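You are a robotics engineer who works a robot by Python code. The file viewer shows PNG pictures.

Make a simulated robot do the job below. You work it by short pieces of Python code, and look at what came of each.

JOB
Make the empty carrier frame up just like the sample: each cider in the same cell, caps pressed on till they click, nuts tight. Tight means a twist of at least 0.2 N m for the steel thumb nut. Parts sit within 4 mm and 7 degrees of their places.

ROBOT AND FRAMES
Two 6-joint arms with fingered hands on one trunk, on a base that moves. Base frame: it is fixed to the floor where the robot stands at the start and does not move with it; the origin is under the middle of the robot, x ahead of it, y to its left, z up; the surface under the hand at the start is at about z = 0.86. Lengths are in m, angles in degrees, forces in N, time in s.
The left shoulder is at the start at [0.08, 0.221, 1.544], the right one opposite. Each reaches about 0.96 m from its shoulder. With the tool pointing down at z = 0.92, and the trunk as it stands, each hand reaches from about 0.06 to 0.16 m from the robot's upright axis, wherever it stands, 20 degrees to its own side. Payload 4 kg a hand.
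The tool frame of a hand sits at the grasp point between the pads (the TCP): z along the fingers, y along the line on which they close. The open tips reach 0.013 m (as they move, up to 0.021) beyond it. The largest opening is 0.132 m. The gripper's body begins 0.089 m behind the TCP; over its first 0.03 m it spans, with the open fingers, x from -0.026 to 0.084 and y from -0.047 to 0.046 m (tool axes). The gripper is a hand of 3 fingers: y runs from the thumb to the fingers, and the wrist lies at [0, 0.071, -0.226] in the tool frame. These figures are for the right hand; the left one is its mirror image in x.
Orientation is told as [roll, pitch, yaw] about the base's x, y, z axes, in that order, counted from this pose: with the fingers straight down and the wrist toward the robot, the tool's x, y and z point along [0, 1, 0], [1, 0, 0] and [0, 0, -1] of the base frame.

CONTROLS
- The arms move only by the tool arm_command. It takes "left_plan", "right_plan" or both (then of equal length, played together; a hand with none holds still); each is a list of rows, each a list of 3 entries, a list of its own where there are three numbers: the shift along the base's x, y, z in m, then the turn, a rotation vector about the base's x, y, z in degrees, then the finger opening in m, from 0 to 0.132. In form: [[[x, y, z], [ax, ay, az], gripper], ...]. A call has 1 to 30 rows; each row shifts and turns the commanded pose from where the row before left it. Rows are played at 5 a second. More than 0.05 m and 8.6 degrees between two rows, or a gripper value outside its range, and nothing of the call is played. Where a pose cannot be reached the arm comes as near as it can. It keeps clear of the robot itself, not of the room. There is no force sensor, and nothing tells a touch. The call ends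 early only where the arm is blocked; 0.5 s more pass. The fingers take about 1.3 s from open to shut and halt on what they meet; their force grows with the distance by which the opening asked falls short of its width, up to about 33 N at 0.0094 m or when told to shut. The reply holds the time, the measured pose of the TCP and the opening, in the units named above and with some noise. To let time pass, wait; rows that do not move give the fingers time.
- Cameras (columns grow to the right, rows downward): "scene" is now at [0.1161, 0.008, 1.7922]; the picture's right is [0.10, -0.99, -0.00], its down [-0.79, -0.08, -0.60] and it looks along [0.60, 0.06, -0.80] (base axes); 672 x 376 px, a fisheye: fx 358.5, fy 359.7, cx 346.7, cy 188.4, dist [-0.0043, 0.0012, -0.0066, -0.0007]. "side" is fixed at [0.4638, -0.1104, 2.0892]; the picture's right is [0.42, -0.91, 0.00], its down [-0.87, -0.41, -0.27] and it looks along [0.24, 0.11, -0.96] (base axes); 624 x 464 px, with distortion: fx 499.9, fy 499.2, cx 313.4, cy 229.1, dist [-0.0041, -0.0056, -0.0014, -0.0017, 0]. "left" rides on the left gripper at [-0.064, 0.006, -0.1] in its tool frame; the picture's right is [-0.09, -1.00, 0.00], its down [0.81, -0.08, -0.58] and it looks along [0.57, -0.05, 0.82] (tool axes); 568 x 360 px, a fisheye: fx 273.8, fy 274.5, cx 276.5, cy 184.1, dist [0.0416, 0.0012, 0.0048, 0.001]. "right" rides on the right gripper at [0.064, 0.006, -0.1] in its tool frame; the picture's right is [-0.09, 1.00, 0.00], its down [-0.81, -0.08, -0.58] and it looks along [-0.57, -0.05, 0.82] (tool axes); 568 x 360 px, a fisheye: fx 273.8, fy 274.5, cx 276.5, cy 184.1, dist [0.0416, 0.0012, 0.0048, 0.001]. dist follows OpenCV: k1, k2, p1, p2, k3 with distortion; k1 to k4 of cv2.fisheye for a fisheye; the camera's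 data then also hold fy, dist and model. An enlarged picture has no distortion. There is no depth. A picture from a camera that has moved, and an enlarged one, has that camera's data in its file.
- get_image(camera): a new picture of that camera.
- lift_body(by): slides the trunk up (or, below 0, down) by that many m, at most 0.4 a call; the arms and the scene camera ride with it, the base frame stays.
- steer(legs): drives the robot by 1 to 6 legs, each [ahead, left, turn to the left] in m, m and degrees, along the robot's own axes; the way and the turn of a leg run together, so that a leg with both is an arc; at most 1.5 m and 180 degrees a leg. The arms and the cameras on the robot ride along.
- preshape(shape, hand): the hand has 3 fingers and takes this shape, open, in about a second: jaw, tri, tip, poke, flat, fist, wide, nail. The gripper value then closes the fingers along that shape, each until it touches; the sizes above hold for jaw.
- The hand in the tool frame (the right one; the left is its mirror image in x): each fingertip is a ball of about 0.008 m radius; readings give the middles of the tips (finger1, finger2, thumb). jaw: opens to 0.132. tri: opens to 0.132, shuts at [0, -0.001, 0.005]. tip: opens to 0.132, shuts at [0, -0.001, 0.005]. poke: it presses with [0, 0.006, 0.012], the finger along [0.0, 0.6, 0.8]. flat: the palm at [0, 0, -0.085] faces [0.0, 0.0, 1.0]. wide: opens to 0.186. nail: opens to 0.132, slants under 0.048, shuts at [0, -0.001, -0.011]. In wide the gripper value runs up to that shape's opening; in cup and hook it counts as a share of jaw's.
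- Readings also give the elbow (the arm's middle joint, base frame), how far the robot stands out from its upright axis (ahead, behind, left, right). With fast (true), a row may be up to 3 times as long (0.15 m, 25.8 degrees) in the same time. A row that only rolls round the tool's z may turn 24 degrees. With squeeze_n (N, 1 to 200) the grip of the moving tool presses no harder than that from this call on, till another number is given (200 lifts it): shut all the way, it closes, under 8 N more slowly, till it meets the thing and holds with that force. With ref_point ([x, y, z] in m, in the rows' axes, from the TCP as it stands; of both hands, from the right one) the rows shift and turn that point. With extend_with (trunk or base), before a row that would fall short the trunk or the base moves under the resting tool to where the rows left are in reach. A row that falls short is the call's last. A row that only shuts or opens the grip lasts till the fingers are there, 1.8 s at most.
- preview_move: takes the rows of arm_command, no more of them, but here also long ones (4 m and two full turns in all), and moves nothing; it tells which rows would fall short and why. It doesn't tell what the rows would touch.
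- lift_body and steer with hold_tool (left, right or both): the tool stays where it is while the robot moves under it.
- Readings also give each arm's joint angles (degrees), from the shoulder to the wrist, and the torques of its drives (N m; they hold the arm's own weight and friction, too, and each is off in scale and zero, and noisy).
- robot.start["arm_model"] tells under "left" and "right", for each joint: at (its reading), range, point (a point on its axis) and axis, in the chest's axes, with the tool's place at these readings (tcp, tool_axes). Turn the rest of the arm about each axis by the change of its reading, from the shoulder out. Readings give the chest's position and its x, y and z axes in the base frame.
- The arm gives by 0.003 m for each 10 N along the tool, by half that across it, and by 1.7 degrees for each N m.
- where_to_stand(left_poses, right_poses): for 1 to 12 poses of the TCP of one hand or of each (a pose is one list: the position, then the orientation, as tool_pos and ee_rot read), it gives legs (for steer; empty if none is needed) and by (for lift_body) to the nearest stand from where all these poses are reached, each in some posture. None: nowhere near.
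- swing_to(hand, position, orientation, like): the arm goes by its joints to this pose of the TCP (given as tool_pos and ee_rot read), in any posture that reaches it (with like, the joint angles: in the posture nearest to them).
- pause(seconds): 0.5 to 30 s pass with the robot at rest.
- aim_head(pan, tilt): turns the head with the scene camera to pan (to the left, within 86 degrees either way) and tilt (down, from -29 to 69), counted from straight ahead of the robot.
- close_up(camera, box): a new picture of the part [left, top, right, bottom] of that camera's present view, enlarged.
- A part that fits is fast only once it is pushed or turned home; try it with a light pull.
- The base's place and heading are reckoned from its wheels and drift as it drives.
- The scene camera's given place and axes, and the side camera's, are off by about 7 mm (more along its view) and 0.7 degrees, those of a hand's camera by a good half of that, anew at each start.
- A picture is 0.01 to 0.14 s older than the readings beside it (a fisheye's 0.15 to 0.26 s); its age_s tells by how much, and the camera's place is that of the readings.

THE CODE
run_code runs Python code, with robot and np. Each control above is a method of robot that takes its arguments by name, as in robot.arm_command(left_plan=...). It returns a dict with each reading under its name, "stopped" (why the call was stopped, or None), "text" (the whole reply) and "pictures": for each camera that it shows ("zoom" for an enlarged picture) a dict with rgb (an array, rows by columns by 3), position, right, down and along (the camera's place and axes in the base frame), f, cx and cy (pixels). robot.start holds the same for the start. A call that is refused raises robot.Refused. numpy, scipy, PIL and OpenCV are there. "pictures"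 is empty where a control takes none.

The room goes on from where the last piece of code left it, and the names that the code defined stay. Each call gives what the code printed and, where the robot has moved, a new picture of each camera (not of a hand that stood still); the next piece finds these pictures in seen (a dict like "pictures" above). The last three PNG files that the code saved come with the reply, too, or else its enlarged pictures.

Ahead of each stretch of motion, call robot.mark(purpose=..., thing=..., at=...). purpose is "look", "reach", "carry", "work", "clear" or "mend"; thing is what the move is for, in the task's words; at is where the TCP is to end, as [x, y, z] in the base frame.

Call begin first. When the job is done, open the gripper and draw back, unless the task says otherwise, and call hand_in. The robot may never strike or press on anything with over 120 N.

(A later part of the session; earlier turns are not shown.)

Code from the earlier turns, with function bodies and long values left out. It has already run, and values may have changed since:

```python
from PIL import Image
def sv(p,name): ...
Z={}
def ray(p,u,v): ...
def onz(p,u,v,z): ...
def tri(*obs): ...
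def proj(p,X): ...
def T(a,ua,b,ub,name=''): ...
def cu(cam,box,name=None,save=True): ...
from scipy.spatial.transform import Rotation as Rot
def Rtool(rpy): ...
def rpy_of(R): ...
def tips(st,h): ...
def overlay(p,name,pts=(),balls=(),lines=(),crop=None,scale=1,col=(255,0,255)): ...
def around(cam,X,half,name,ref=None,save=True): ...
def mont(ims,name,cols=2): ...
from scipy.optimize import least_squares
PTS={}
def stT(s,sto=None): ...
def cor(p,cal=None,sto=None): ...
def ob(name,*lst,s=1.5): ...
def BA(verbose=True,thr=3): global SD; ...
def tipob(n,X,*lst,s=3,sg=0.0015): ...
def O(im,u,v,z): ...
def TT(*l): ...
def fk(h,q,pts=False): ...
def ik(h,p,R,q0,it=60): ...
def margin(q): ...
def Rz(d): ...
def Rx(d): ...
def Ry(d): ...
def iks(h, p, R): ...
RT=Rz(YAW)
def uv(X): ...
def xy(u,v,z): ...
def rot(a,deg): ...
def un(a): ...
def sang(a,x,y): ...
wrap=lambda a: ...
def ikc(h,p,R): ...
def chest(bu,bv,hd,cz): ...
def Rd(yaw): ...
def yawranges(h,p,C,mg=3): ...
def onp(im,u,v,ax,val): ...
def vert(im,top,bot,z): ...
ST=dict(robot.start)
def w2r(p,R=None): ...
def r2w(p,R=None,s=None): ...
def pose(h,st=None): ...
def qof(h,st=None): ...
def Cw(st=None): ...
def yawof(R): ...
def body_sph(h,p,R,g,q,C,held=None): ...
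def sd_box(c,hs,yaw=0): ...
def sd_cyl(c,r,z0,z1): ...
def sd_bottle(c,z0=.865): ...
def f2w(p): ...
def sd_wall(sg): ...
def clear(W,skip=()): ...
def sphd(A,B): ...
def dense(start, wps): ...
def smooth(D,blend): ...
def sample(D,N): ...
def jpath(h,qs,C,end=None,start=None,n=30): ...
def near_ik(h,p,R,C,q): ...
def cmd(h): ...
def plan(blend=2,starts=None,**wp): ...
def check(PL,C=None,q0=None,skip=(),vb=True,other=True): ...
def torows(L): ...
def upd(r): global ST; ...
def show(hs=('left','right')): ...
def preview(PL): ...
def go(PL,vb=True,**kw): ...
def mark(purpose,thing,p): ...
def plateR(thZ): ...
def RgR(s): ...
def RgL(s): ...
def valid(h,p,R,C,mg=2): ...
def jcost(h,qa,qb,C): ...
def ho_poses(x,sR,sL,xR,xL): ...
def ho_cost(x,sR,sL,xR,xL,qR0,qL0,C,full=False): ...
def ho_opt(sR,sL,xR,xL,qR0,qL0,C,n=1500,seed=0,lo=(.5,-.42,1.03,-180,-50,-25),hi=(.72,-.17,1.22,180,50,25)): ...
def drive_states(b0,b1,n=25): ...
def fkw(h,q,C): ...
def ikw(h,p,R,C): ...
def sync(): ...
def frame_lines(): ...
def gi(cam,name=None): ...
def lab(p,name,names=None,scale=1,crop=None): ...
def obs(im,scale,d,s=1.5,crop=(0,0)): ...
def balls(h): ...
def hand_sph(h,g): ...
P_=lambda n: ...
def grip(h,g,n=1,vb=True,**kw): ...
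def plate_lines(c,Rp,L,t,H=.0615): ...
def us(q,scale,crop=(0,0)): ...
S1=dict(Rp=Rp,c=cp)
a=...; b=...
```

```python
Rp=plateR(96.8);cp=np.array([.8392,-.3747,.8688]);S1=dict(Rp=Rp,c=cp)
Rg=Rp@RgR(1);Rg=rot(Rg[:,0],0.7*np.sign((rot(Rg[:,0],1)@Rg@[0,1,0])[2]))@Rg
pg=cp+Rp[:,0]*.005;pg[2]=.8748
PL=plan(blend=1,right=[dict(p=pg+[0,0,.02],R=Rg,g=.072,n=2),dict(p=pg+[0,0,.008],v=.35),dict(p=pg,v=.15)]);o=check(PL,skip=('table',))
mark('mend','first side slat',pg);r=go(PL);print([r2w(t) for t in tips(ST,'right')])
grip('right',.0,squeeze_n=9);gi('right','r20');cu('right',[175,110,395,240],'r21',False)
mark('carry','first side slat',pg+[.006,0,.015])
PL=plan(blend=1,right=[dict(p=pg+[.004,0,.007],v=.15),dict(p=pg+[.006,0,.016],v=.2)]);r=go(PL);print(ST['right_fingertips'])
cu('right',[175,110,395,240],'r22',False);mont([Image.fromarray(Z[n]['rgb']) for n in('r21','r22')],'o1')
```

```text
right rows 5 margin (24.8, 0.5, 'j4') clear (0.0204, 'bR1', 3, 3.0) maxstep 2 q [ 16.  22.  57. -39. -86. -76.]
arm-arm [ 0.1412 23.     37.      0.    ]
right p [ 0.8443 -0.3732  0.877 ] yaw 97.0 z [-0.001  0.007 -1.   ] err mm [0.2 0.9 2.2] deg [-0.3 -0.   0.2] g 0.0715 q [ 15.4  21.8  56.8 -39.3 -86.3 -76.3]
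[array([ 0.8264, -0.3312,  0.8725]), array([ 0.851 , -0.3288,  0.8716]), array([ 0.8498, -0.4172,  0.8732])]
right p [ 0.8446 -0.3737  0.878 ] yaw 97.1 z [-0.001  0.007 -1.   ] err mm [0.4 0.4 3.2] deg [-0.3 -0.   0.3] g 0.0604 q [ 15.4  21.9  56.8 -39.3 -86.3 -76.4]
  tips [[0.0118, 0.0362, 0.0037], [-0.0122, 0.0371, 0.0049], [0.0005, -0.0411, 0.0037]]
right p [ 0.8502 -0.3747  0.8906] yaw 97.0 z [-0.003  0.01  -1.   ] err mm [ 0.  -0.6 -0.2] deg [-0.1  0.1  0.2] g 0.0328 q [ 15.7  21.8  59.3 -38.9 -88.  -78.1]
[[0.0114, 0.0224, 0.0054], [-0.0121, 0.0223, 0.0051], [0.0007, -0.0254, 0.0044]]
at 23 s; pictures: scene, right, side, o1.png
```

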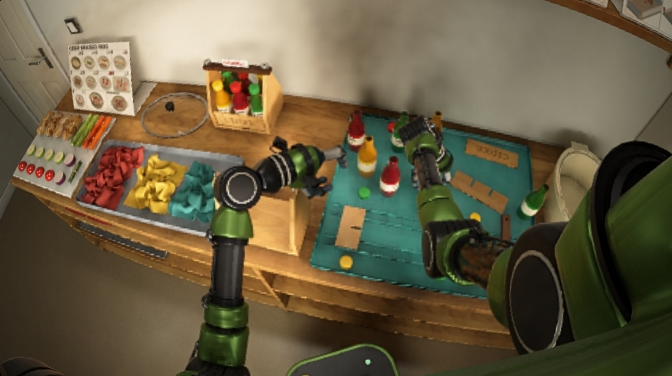

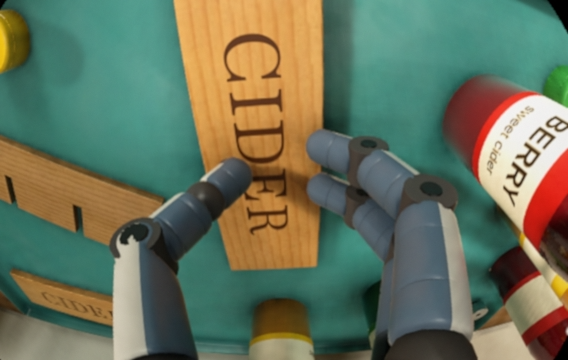

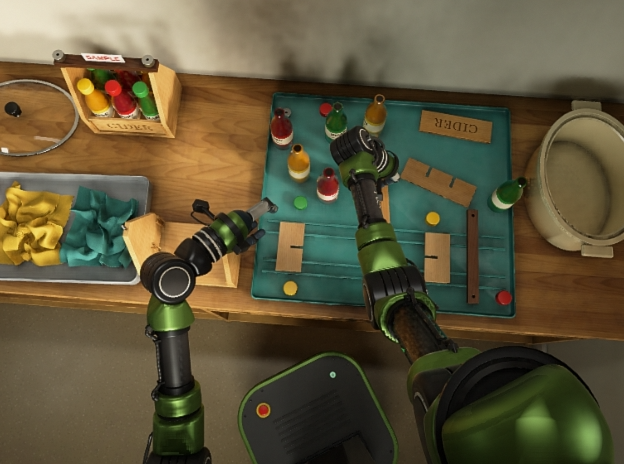

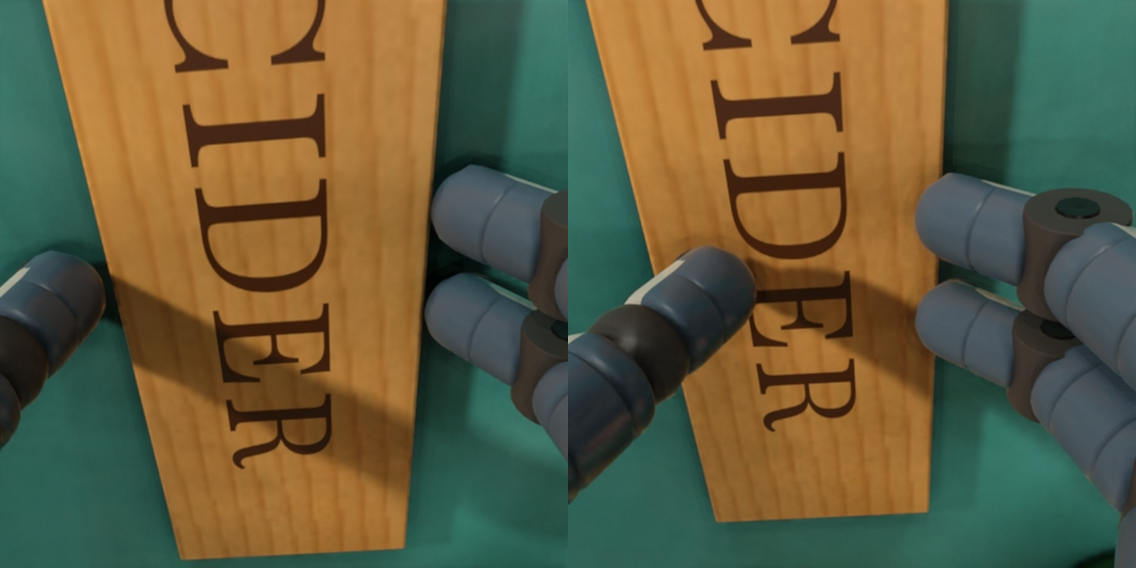

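```python
a=onp('r22',149,521,2,.8728);b=onp('r22',360,513,2,.8728);c=onp('r22',20,0,2,.8728);d=onp('r22',380,0,2,.8728);print(a,b,c,d,np.linalg.norm(a-b))
ax=un(a+b-c-d);ax=un(un(a-c)+un(b-d));cp=(a+b)/2-ax*.0945;cp[2]=.8688;th=np.degrees(np.arctan2(ax[1],ax[0]))+90;print(cp,th)
Rp=plateR(th);S1=dict(Rp=Rp,c=cp)
Rg=Rp@RgR(1);Rg=rot(Rg[:,0],0.4*np.sign((rot(Rg[:,0],1)@Rg@[0,1,0])[2]))@Rg
pg=cp+Rp[:,0]*.005;pg[2]=.8764
mark('mend','first side slat',pg)
PL=plan(blend=1,right=[dict(p=pg+[0,0,.014],R=Rg,g=.072,n=3),dict(p=pg+[0,0,.012],n=1),dict(p=pg,v=.15)]);r=go(PL,squeeze_n=18);print([r2w(t) for t in tips(ST,'right')])
grip('right',.045,squeeze_n=18);cu('right',[175,110,395,240],'r21',False);sv(Z['r21'],'o1.png')
```

```text
[ 0.942  -0.4046  0.8728] [ 0.9371 -0.3436  0.8728] [ 0.8033 -0.4175  0.8728] [ 0.8014 -0.3566  0.8728] 0.06117999104545089
[ 0.8455 -0.383   0.8688] 95.36878798219925
right p [ 0.8515 -0.3813  0.8786] yaw 95.5 z [ 0.003  0.007 -1.   ] err mm [1.  1.1 2.2] deg [ 0.  -0.2  0.1] g 0.0712 q [ 16.5  22.9  55.2 -39.2 -86.2 -75.5]
[array([ 0.8359, -0.3395,  0.8736]), array([ 0.8591, -0.3378,  0.8749]), array([ 0.8561, -0.4261,  0.8741])]
right p [ 0.8509 -0.382   0.8782] yaw 95.5 z [ 0.005  0.007 -1.   ] err mm [0.4 0.5 1.8] deg [ 0.  -0.3  0.1] g 0.0558 q [ 16.5  23.   55.2 -39.2 -86.2 -75.4]
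  tips [[0.0118, 0.0362, 0.0048], [-0.0123, 0.0361, 0.0053], [-0.0003, -0.0368, 0.0035]]
at 27 s; pictures: scene, right, side, o1.png
```

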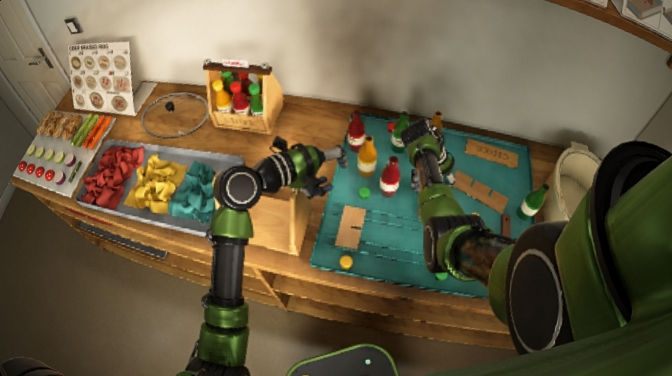

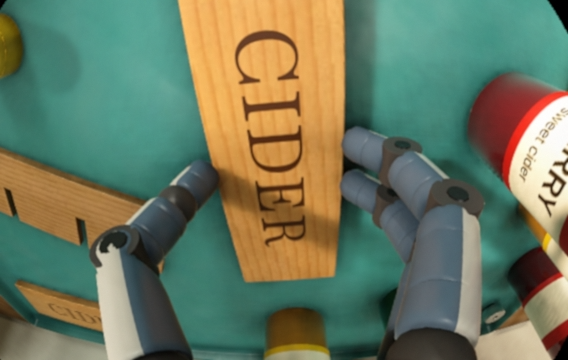

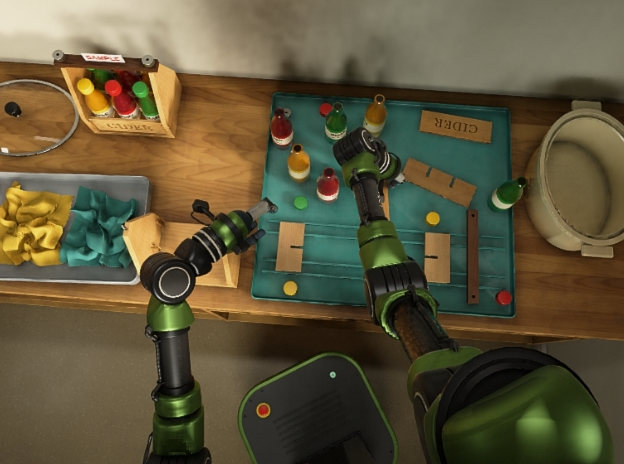

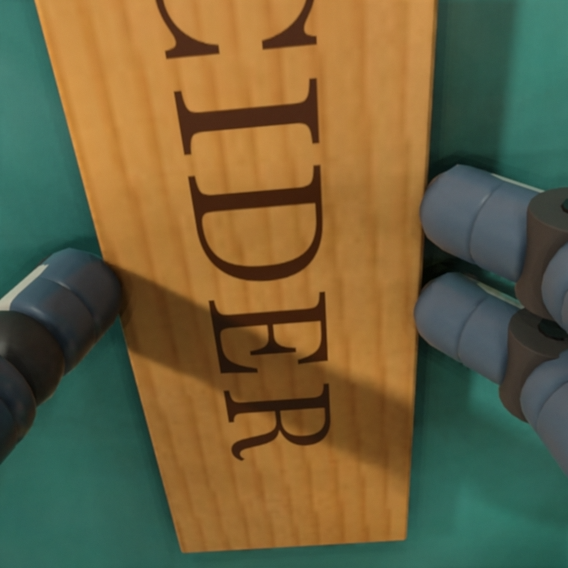

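```python
def intool(h,im,u,v,ax,val,st=None):
    p,R=pose(h,st);o,d=ray(cor(Z[im]),u,v);o=R.T@(uv(o)-p);d=R.T@uv(d);return o+d*(val-o[ax])/d[ax]
print([intool('right','r21',*q,2,.0055) for q in[(102,258),(426,175),(417,280),(181,552),(406,541)]])
a=overlay(cor(Z['r21']),None,balls=[(RT@r2w(t),.008) for t in tips(ST,'right')],col=(0,255,255))
mark('carry','first side slat',pg+[.003,0,.008])
PL=plan(blend=1,right=[dict(p=pg+[.003,0,.008],v=.1)]);r=go(PL);print(ST['right_fingertips'])
cu('right',[175,110,395,240],'r22',False);mont([a,Image.fromarray(Z['r22']['rgb'])],'o1')
```

```text
[array([ 0.0065, -0.0328,  0.0055]), array([0.0179, 0.0286, 0.0055]), array([-0.0042,  0.0279,  0.0055]), array([-0.0875, -0.033 ,  0.0055]), array([-0.0881,  0.0283,  0.0055])]
right p [ 0.8529 -0.3821  0.886 ] yaw 95.4 z [ 0.003  0.004 -1.   ] err mm [-0.6  0.4  1.6] deg [-0.2 -0.2  0. ] g 0.047 q [ 16.6  22.8  56.7 -39.3 -87.3 -76.4]
[[0.012, 0.032, 0.0054], [-0.0118, 0.0311, 0.0052], [0.0008, -0.0319, 0.0042]]
at 28 s; pictures: scene, right, side, o1.png
```

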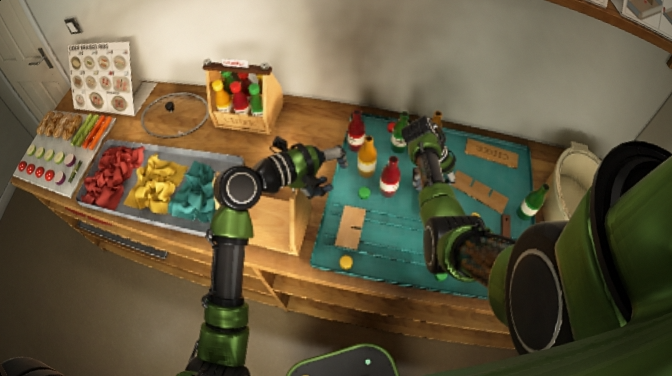

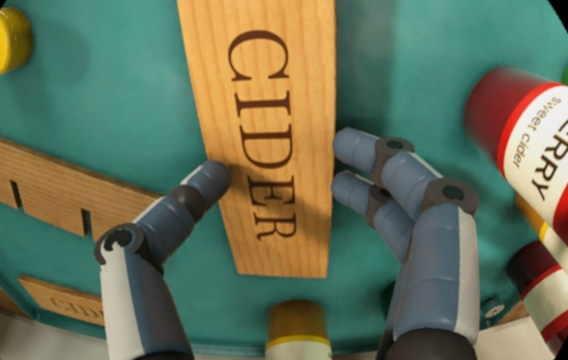

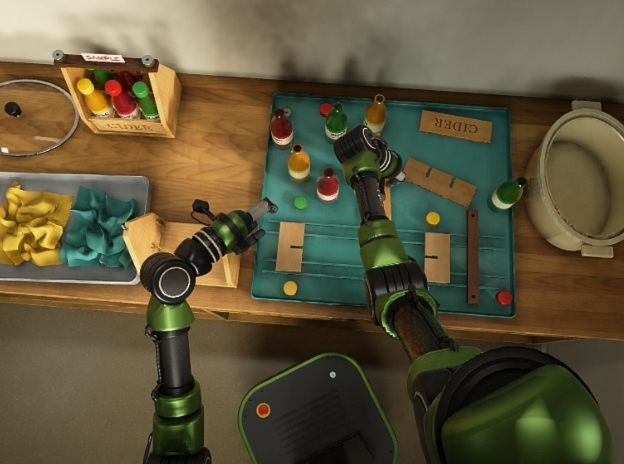

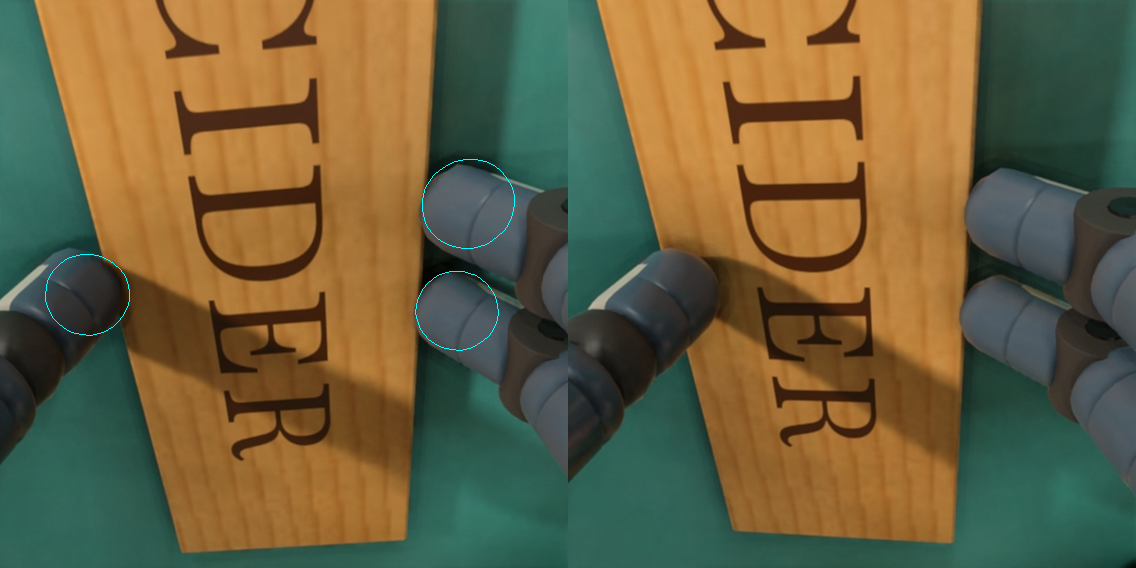

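```python
pg=pg+[.003,-.001,0];pg[2]=.8762
mark('mend','first side slat',pg)
PL=plan(blend=1,right=[dict(p=pg+[0,0,.007],g=.073,n=2),dict(p=pg+[0,0,.006],n=1),dict(p=pg,v=.12)]);r=go(PL,squeeze_n=12)
grip('right',.0,squeeze_n=12)
grip('right',.0,squeeze_n=4);cu('right',[175,110,395,240],'r21',False)
mark('carry','first side slat',pg+[.001,0,.016])
PL=plan(blend=1,right=[dict(p=pg+[.001,0,.016],v=.17)]);r=go(PL);print(ST['right_fingertips'],ST['clock'])
cu('right',[175,110,395,240],'r22',False);mont([Image.fromarray(Z[n]['rgb']) for n in('r21','r22')],'o1')
```

```text
right p [ 0.8547 -0.3848  0.8824] yaw 95.1 z [ 0.01  -0.011 -1.   ] err mm [ 1.2 -1.3  6.2] deg [-1.  -0.6 -0.3] g 0.0748 q [ 16.4  23.6  54.5 -40.1 -86.6 -75.2]
right p [ 0.8553 -0.3845  0.8823] yaw 95.1 z [ 0.008 -0.01  -1.   ] err mm [ 1.8 -1.   6.1] deg [-1.  -0.5 -0.3] g 0.0465 q [ 16.4  23.6  54.5 -40.2 -86.5 -75.1]
  tips [[0.0119, 0.0209, 0.0048], [-0.0119, 0.0204, 0.0055], [0.0, -0.0441, 0.0038]]
right p [ 0.8547 -0.3841  0.8812] yaw 95.1 z [ 0.008 -0.008 -1.   ] err mm [ 1.2 -0.6  5. ] deg [-0.9 -0.5 -0.3] g 0.0471 q [ 16.4  23.6  54.5 -40.1 -86.5 -75.2]
  tips [[0.0116, 0.0197, 0.0044], [-0.0123, 0.018, 0.0049], [0.0001, -0.0443, 0.0029]]
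right p [ 0.8533 -0.3844  0.8925] yaw 95.3 z [ 0.001  0.007 -1.   ] err mm [-1.2 -0.9  0.3] deg [ 0.  -0.1 -0.1] g 0.0437 q [ 16.8  22.5  58.3 -39.1 -88.2 -77.5]
[[0.0116, 0.0197, 0.0044], [-0.0116, 0.0193, 0.0044], [-0.0003, -0.0412, 0.004]] 34.4
at 34 s; pictures: scene, right, side, o1.png
```

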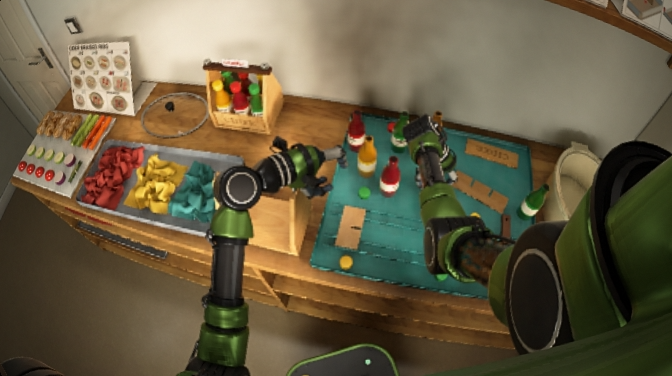

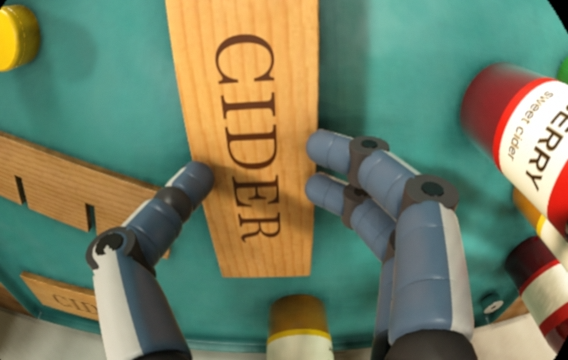

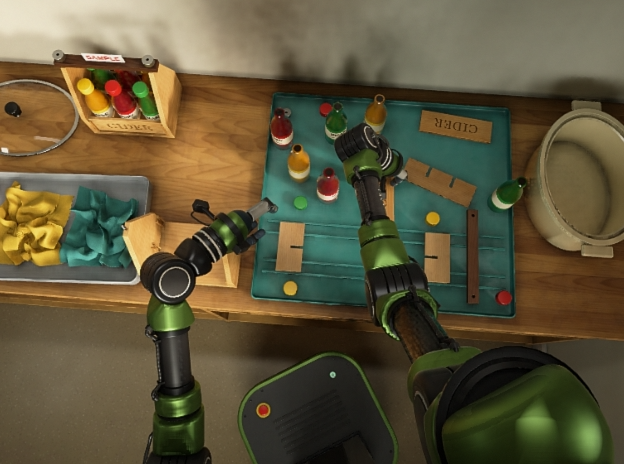

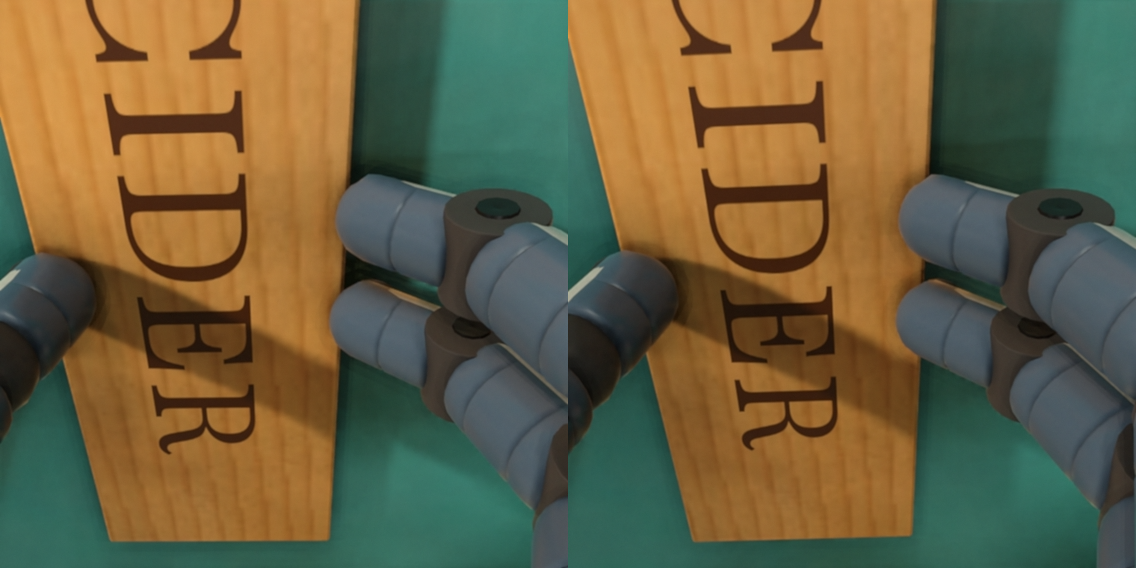

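```python
cu('right',[130,0,400,300],'r23',False);cu('side',[345,160,425,240],'s23',False);cu('left',[230,50,350,180],'l23',False)
for n,s in(('r23',1.7),('s23',1.5),('l23',1.6)): overlay(Z[n],'o_'+n,scale=s)
upd(robot.preview_move(right_plan=[[[0,0,0],[0,0,0],0.0]])) if 0 else None
print(ST['right_fingertips'])
```

```text
[[0.0116, 0.0197, 0.0044], [-0.0116, 0.0193, 0.0044], [-0.0003, -0.0412, 0.004]]
at 34 s; pictures: o_r23.png, o_s23.png, o_l23.png
```

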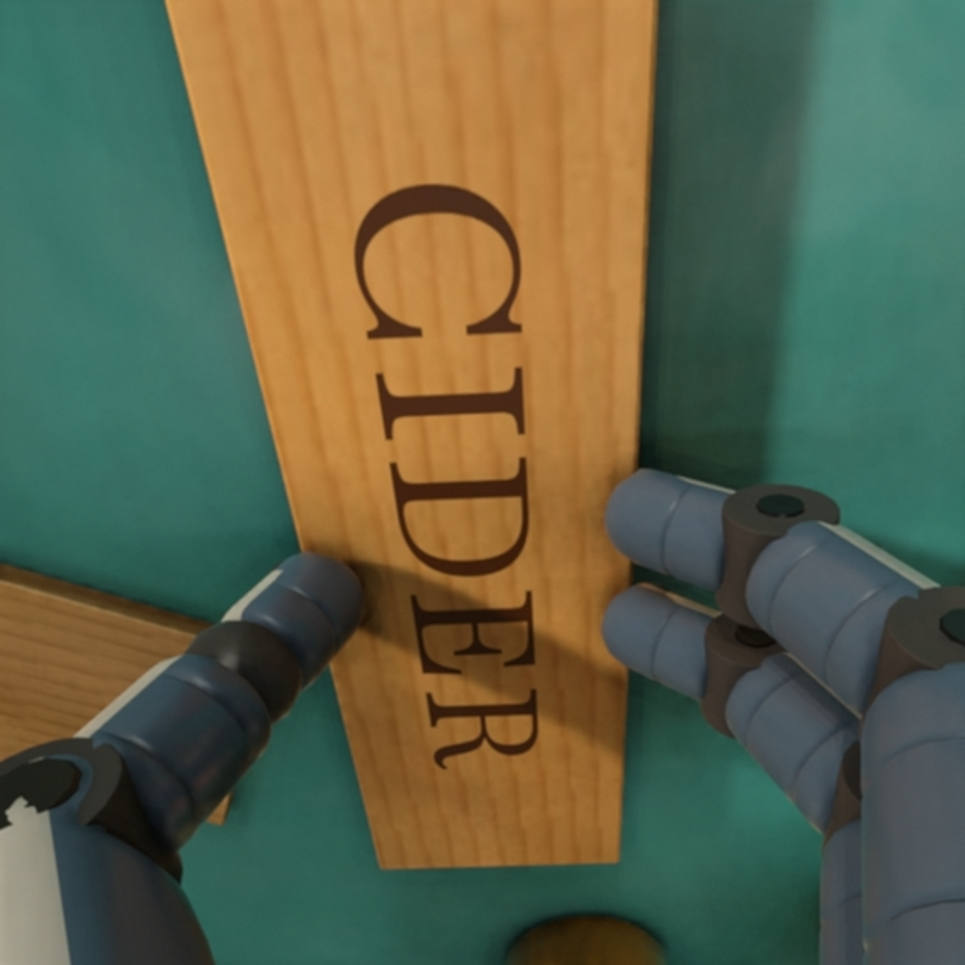

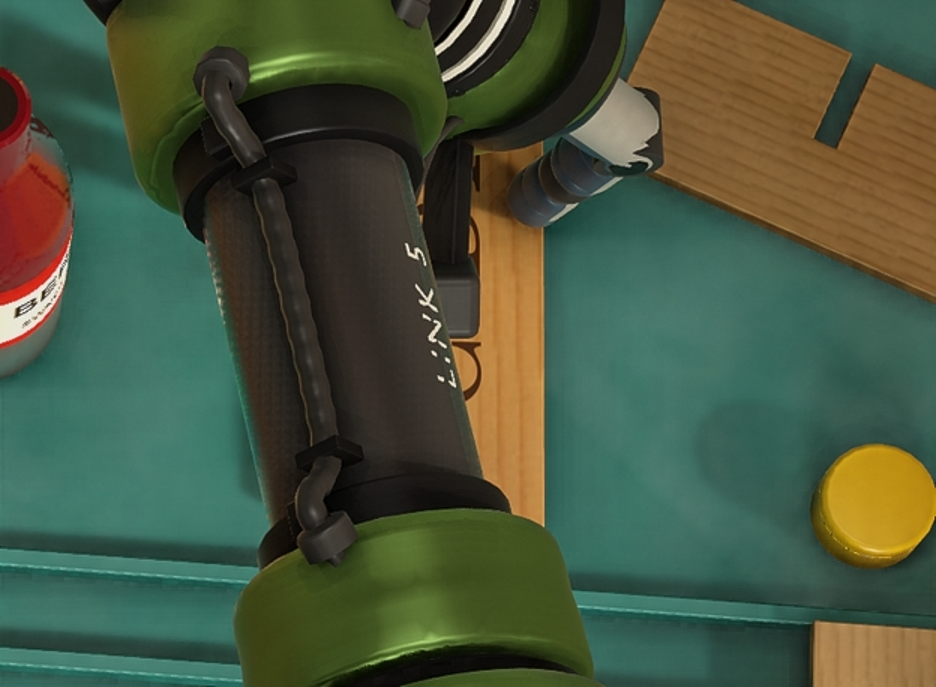

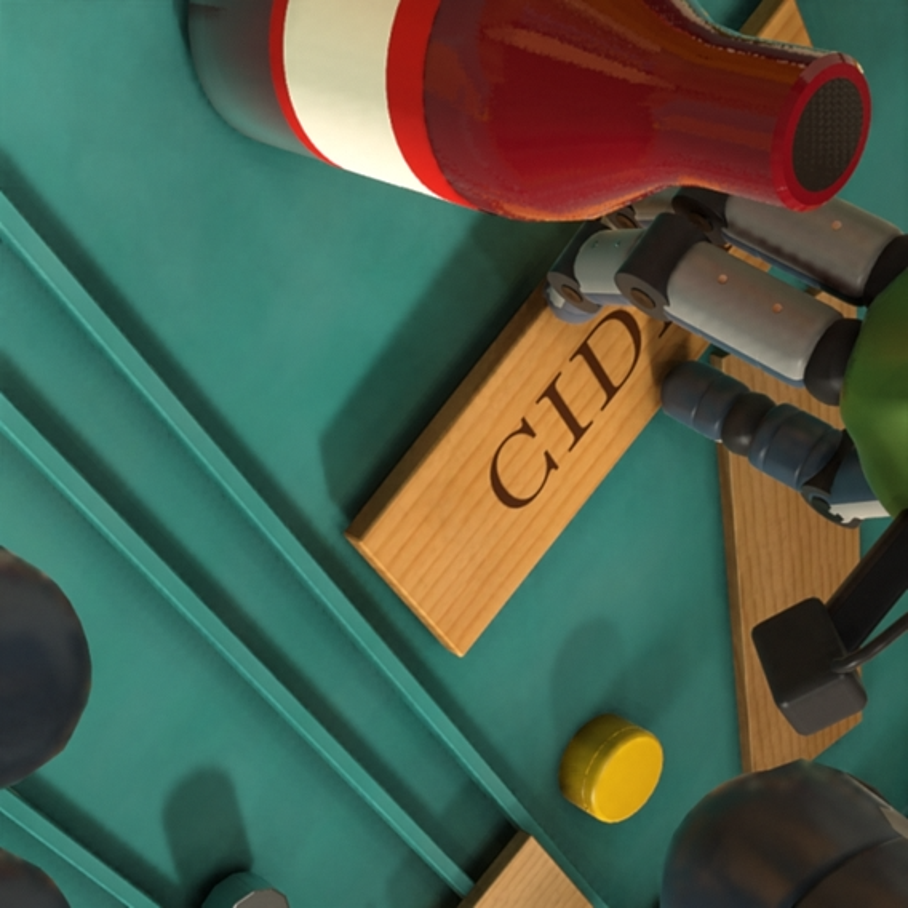

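```python
def fitplate(c0,R0_,L,t,pts=(),edges=(),H=.0614,fix=None,prior=(.02,.3),vb=True):
    # pts: (image,u,v,(sx,sy,sz)); edges: (image,u,v,(sx,sy,sz) with one None = the edge's direction); coordinates as signs or metres
    hs=np.array([L/2,t/2,H/2]);loc=lambda s:np.array([0 if x is None else (x*hs[i] if abs(x)==1 else x) for i,x in enumerate(s)],float)
    rays=lambda l:[(uv(ray(cor(Z[im]),u,v)[0]),uv(ray(cor(Z[im]),u,v)[1]),s) for im,u,v,s in l]
    RP,RE=rays(pts),rays(edges)
    def f(x):
        c=c0+x[:3];R=R0_@Rot.from_rotvec(x[3:]).as_matrix();r=[]
        for o,d,s in RP: r+=list(np.cross(d,c+R@loc(s)-o)*1000)
        for o,d,s in RE:
            e=R[:,[i for i,q in enumerate(s) if q is None][0]];r.append(un(np.cross(d,e))@(c+R@loc(s)-o)*1000)
        return np.r_[r,x[:3]/prior[0]*.3,x[3:]/np.array(prior[1])*.3]
    s=least_squares(f,np.zeros(6));c=c0+s.x[:3];R=R0_@Rot.from_rotvec(s.x[3:]).as_matrix()
    if vb: print('res mm',s.fun[:-6].round(1),'sd',(np.sqrt(np.diag(np.linalg.inv(s.jac.T@s.jac)))*.3*np.r_[[1000]*3,[57.3]*3]).round(2))
    return c,R
P3=lambda im,q,sc,s:(im,*us(q,sc),s)
c,R=fitplate(S1['c'],S1['Rp'],.189,.008,
 pts=[P3('r23',(381,869),1.7,(1,-1,-1)),P3('r23',(619,862),1.7,(1,-1,1)),P3('l23',(360,541),1.6,(-1,-1,1)),P3('l23',(461,655),1.6,(-1,-1,-1))],
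 edges=[P3('r23',(167,0),1.7,(None,-1,-1)),P3('r23',(300,552),1.7,(None,-1,-1)),P3('r23',(655,0),1.7,(None,-1,1)),P3('r23',(638,465),1.7,(None,-1,1)),P3('s23',(542,240),1.5,(None,-1,-1)),P3('s23',(545,520),1.5,(None,-1,-1))])
print(c,R)
for s in[(-1,1,-1),(-1,1,1),(1,1,-1),(1,1,1)]: print(s,c+R@(np.array(s)*[.0945,.004,.0307]))
for t in tips(ST,'right'): print('tip in plate',R.T@(r2w(t)-c))
```

```text
res mm [-0.1  0.1 -0.2  0.2 -0.1  0.2  0.1  0.1 -0.1 -0.2 -0.1  0.1  0.1 -0.3  0.1  0.3  0.1 -0.3] sd [0.22 0.12 0.23 0.36 0.09 0.14]
[ 0.8478 -0.3984  0.8767] [[ 0.9983  0.0341 -0.0465]
 [ 0.0462  0.009   0.9989]
 [ 0.0345 -0.9994  0.0074]]
(-1, 1, -1) [ 0.755  -0.4334  0.8692]
(-1, 1, 1) [ 0.7522 -0.372   0.8697]
(1, 1, -1) [ 0.9437 -0.4246  0.8757]
(1, 1, 1) [ 0.9409 -0.3633  0.8762]
tip in plate [-0.0059 -0.0115  0.033 ]
tip in plate [ 0.0173 -0.0107  0.0337]
tip in plate [ 0.0088 -0.0114 -0.0273]
at 34 s; pictures: none, as the robot has not moved
```

```python
print(Z['r23']['position'],Z['r23']['age_s'],ST['right_tool_pos'])
L=plate_lines(c,R,.189,.008);B=[(RT@r2w(t),.008) for t in tips(ST,'right')]
names=[n for n in PTS if n[:2] in('ld','ca','d2','nu','bR','bY')]
overlay(cor(Z['r23']),'o1',lines=L,balls=B,pts=[PTS[n] for n in names],scale=1.7,col=(0,255,255))
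overlay(cor(Z['l23']),'o2',lines=L,balls=B,pts=[PTS[n] for n in names],scale=1.6,col=(0,255,255))
cu('scene',[405,145,470,225],'c23',False);overlay(cor(Z['c23']),'o3',lines=L,balls=B,pts=[PTS[n] for n in names],scale=1.3,col=(0,255,255))
```

```text
[ 0.8725 -0.089   0.992 ] 0.183 [0.9321, -0.066, 0.8925]
at 34 s; pictures: o1.png, o2.png, o3.png
```

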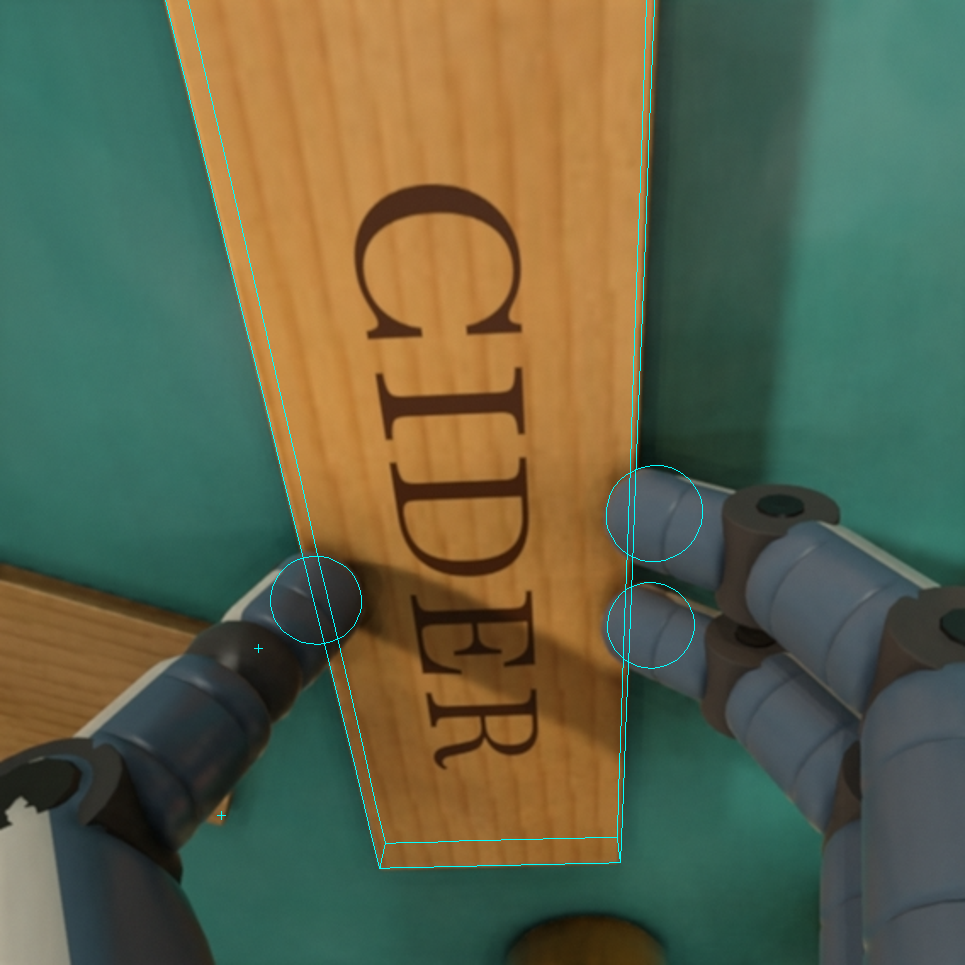

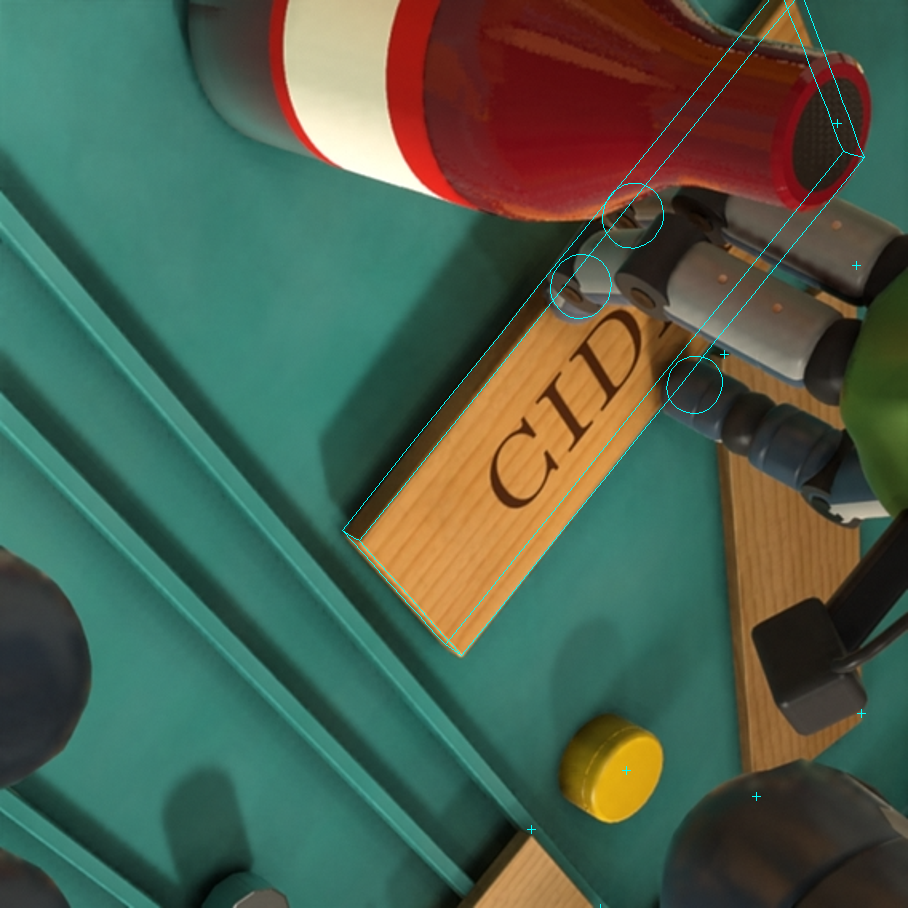

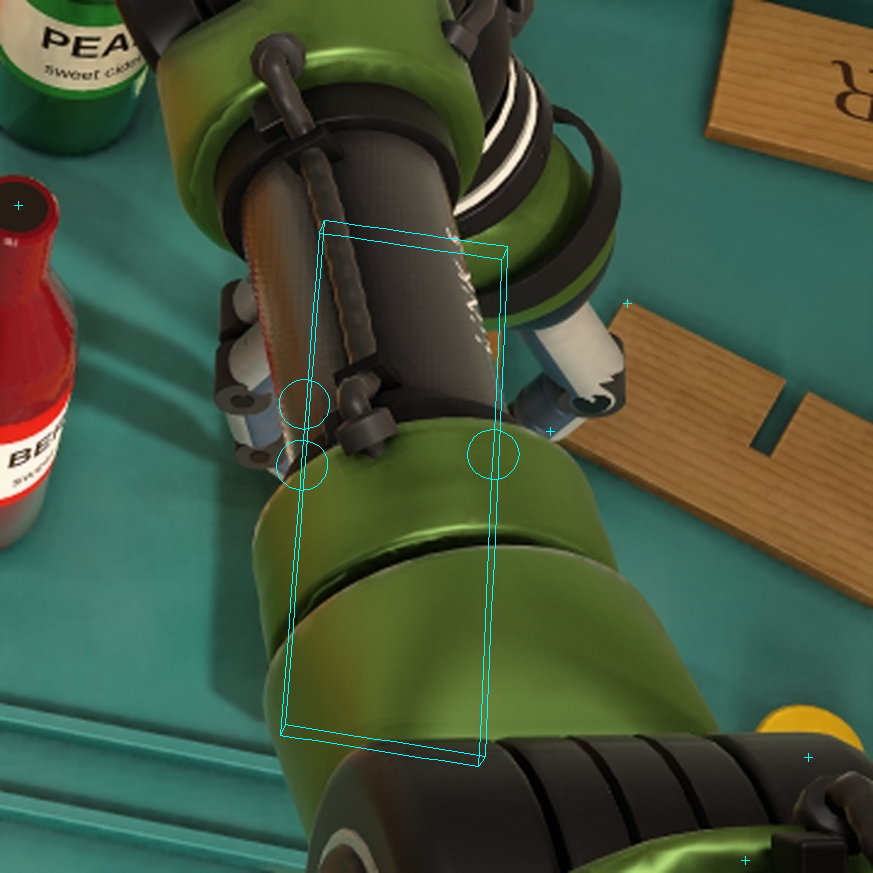

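```python
p0,R0c,_=cmd('right')
pe=np.array([.681,-.345,p0[2]+.004])
mark('mend','first side slat',pe)
PL=plan(blend=1.5,right=[dict(p=p0+[0,0,.012],v=.15),dict(p=pe+[0,0,.008],R=Rz(-2.6)@R0c,v=.4)]);o=check(PL,skip=('table',));r=go(PL);print(ST['right_fingertips'],ST['clock'])
```

```text
right rows 13 margin (9.7, 13.0, 'j4') clear (0.0357, 'bR1', 11, 6.0) maxstep 4 q [   5.   -2.   93.  -37. -105.  -72.]
arm-arm [ 0.0652 23.     28.     13.    ]
right p [ 0.681  -0.3445  0.9059] yaw 93.0 z [ 0.002  0.002 -1.   ] err mm [0.  0.5 1.7] deg [-0.3 -0.1  0.2] g 0.0439 q [   4.    -2.4   92.7  -37.5 -105.   -71.4]
[[0.0116, 0.0197, 0.0044], [-0.0116, 0.0193, 0.0044], [-0.0003, -0.0412, 0.004]] 37.4
at 37 s; pictures: scene, right, side
```

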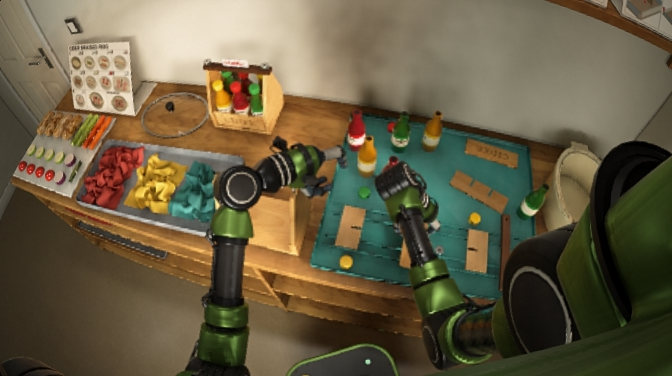

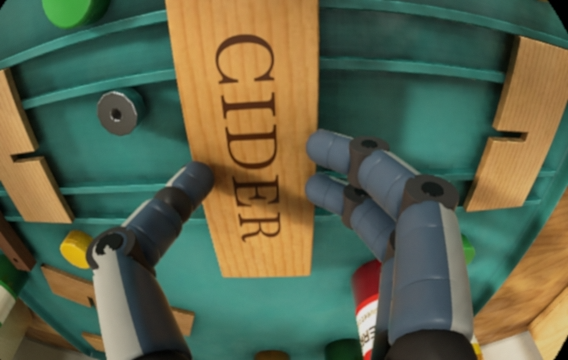

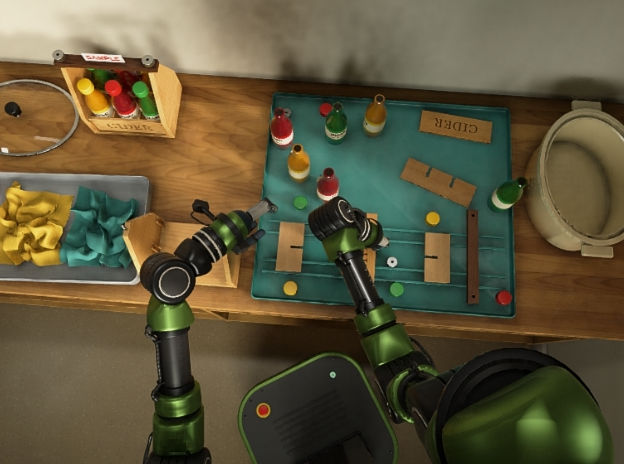

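```python
p0,R0c,_=cmd('right');y=R0c[:,1]
mark('mend','first side slat',[p0[0],p0[1],.89])
PL=plan(blend=1,right=[dict(p=[p0[0]-.003,p0[1],.8905],v=.2)]);r=go(PL)
p1=cmd('right')[0]
PL=plan(blend=1,right=[dict(p=p1+[0,0,.003],g=.08,n=2),dict(p=p1+[.008,0,.004]-y*.0138,n=2)]);r=go(PL,squeeze_n=200);print(ST['right_fingertips'])
cu('right',[130,0,400,300],'r24',False);overlay(Z['r24'],'o1',scale=1.7)
```

```text
right p [ 0.677  -0.343   0.8926] yaw 93.0 z [ 0.002  0.002 -1.   ] err mm [-1.   2.   2.1] deg [-0.3 -0.1  0.2] g 0.0443 q [   3.8   -2.5   90.8  -37.1 -103.5  -69.9]
right p [ 0.6857 -0.3573  0.8948] yaw 93.0 z [-0.     0.002 -1.   ] err mm [-1.   1.5  0.4] deg [-0.3 -0.   0.2] g 0.0811 q [   6.4   -2.4   91.   -37.6 -102.3  -72.3]
[[0.0123, 0.0477, 0.0059], [-0.0123, 0.0484, 0.0055], [-0.0006, -0.0501, 0.0033]]
at 40 s; pictures: scene, right, side, o1.png
```

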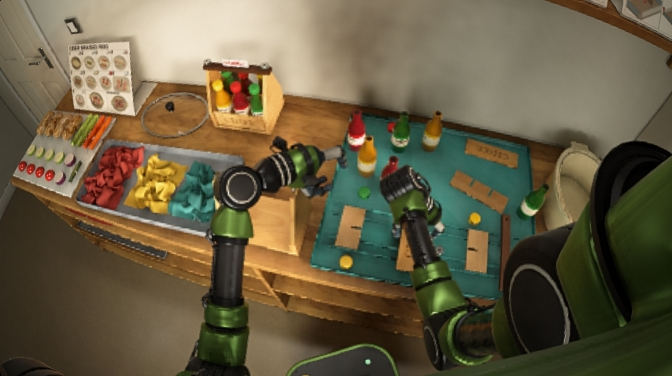

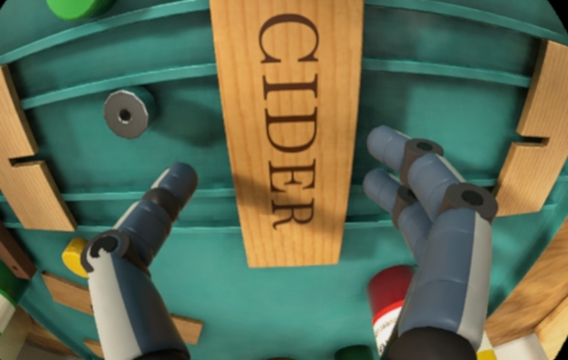

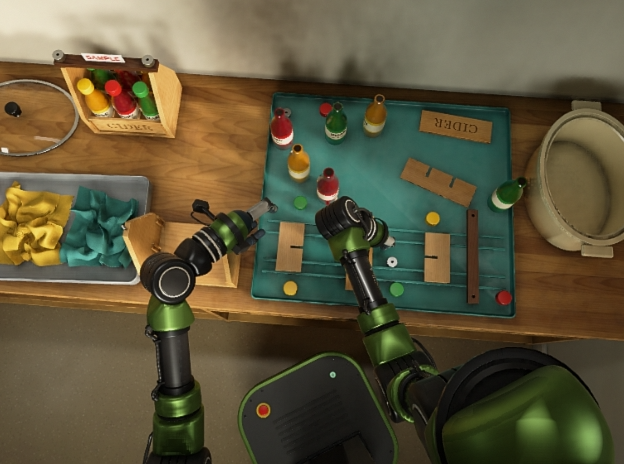

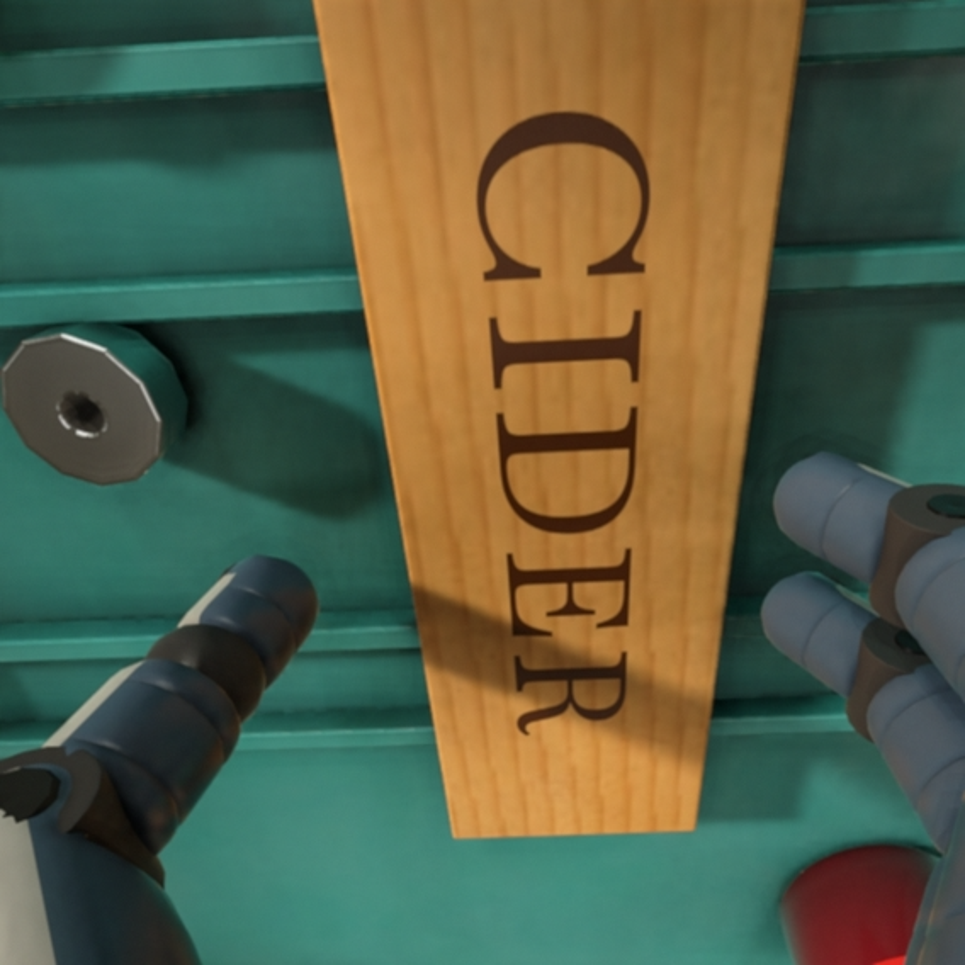

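```python
def flatplate(im,sc,far,edges,z,L):
    a,b=[onp(im,*us(q,sc),2,z) for q in far];c,d=[onp(im,*us(q,sc),2,z) for q in edges]
    ax=un(un(a-c)+un(b-d));print('width',np.linalg.norm(a-b),abs(np.cross(ax,d-c)[2]));return (a+b)/2-ax*L/2,np.degrees(np.arctan2(ax[1],ax[0]))
cp,th=flatplate('r24',1.7,[(453,838),(695,830)],[(314,0),(803,0)],.8807,.189);print(cp,th)
cp[2]=.8767;Rp=plateR(th+90);S1=dict(Rp=Rp,c=cp)
Rg=Rp@RgR(1);pg=cp+Rp[:,0]*.011;pg[2]=.8795
mark('reach','first side slat',pg)
PL=plan(blend=1,right=[dict(p=pg,R=Rg,v=.2)]);r=go(PL)
grip('right',.0,squeeze_n=15)
p,R=pose('right');INH={'right':(R.T@(cp-p),R.T@Rp)};print(INH)
mark('carry','first side slat',pg+[0,0,.03])
PL=plan(blend=1,right=[dict(p=pg+[0,0,.03],v=.35)]);r=go(PL);print(ST['right_fingertips'])
cu('right',[130,0,400,300],'r25',False);cu('left',[150,50,400,280],'l25',False)
def held_pose(h): p,R=pose(h);return p+R@INH[h][0],R@INH[h][1]
L=plate_lines(*held_pose('right'),.189,.008)
overlay(cor(Z['r25']),'o1',lines=L,scale=1.6,col=(0,255,255));overlay(cor(Z['l25']),'o2',lines=L,scale=1.6,col=(0,255,255))
```

```text
width 0.06138976476808485 0.06087254836204587
[ 0.6729 -0.3537  0.8807] 0.40596314619570273
right p [ 0.6835 -0.3512  0.8812] yaw 90.6 z [-0.002  0.003 -1.   ] err mm [-0.3  2.4  1.7] deg [0.2 0.1 0.2] g 0.0815 q [   5.6   -1.7   88.   -36.6 -102.4  -68.4]
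right p [ 0.6833 -0.3513  0.8809] yaw 90.8 z [-0.002  0.003 -1.   ] err mm [-0.6  2.4  1.4] deg [0.2 0.1 0.4] g 0.0569 q [   5.6   -1.7   87.9  -36.6 -102.3  -68.4]
  tips [[0.0117, 0.0369, 0.0043], [-0.0122, 0.0357, 0.005], [0.0002, -0.0368, 0.0038]]
{'right': (array([ 0.0105, -0.0023,  0.0042]), array([[-1.    , -0.0017, -0.0071],
       [-0.0071, -0.0035,  1.    ],
       [-0.0018,  1.    ,  0.0035]]))}
right p [ 0.6838 -0.3526  0.9098] yaw 90.6 z [-0.     0.005 -1.   ] err mm [-0.1  1.   0.3] deg [0.3 0.  0.2] g 0.0568 q [   5.7   -2.2   93.5  -37.4 -106.3  -71.6]
[[0.0117, 0.0369, 0.0043], [-0.0122, 0.0357, 0.005], [0.0002, -0.0368, 0.0038]]
at 44 s; pictures: scene, right, side, o1.png, o2.png
```

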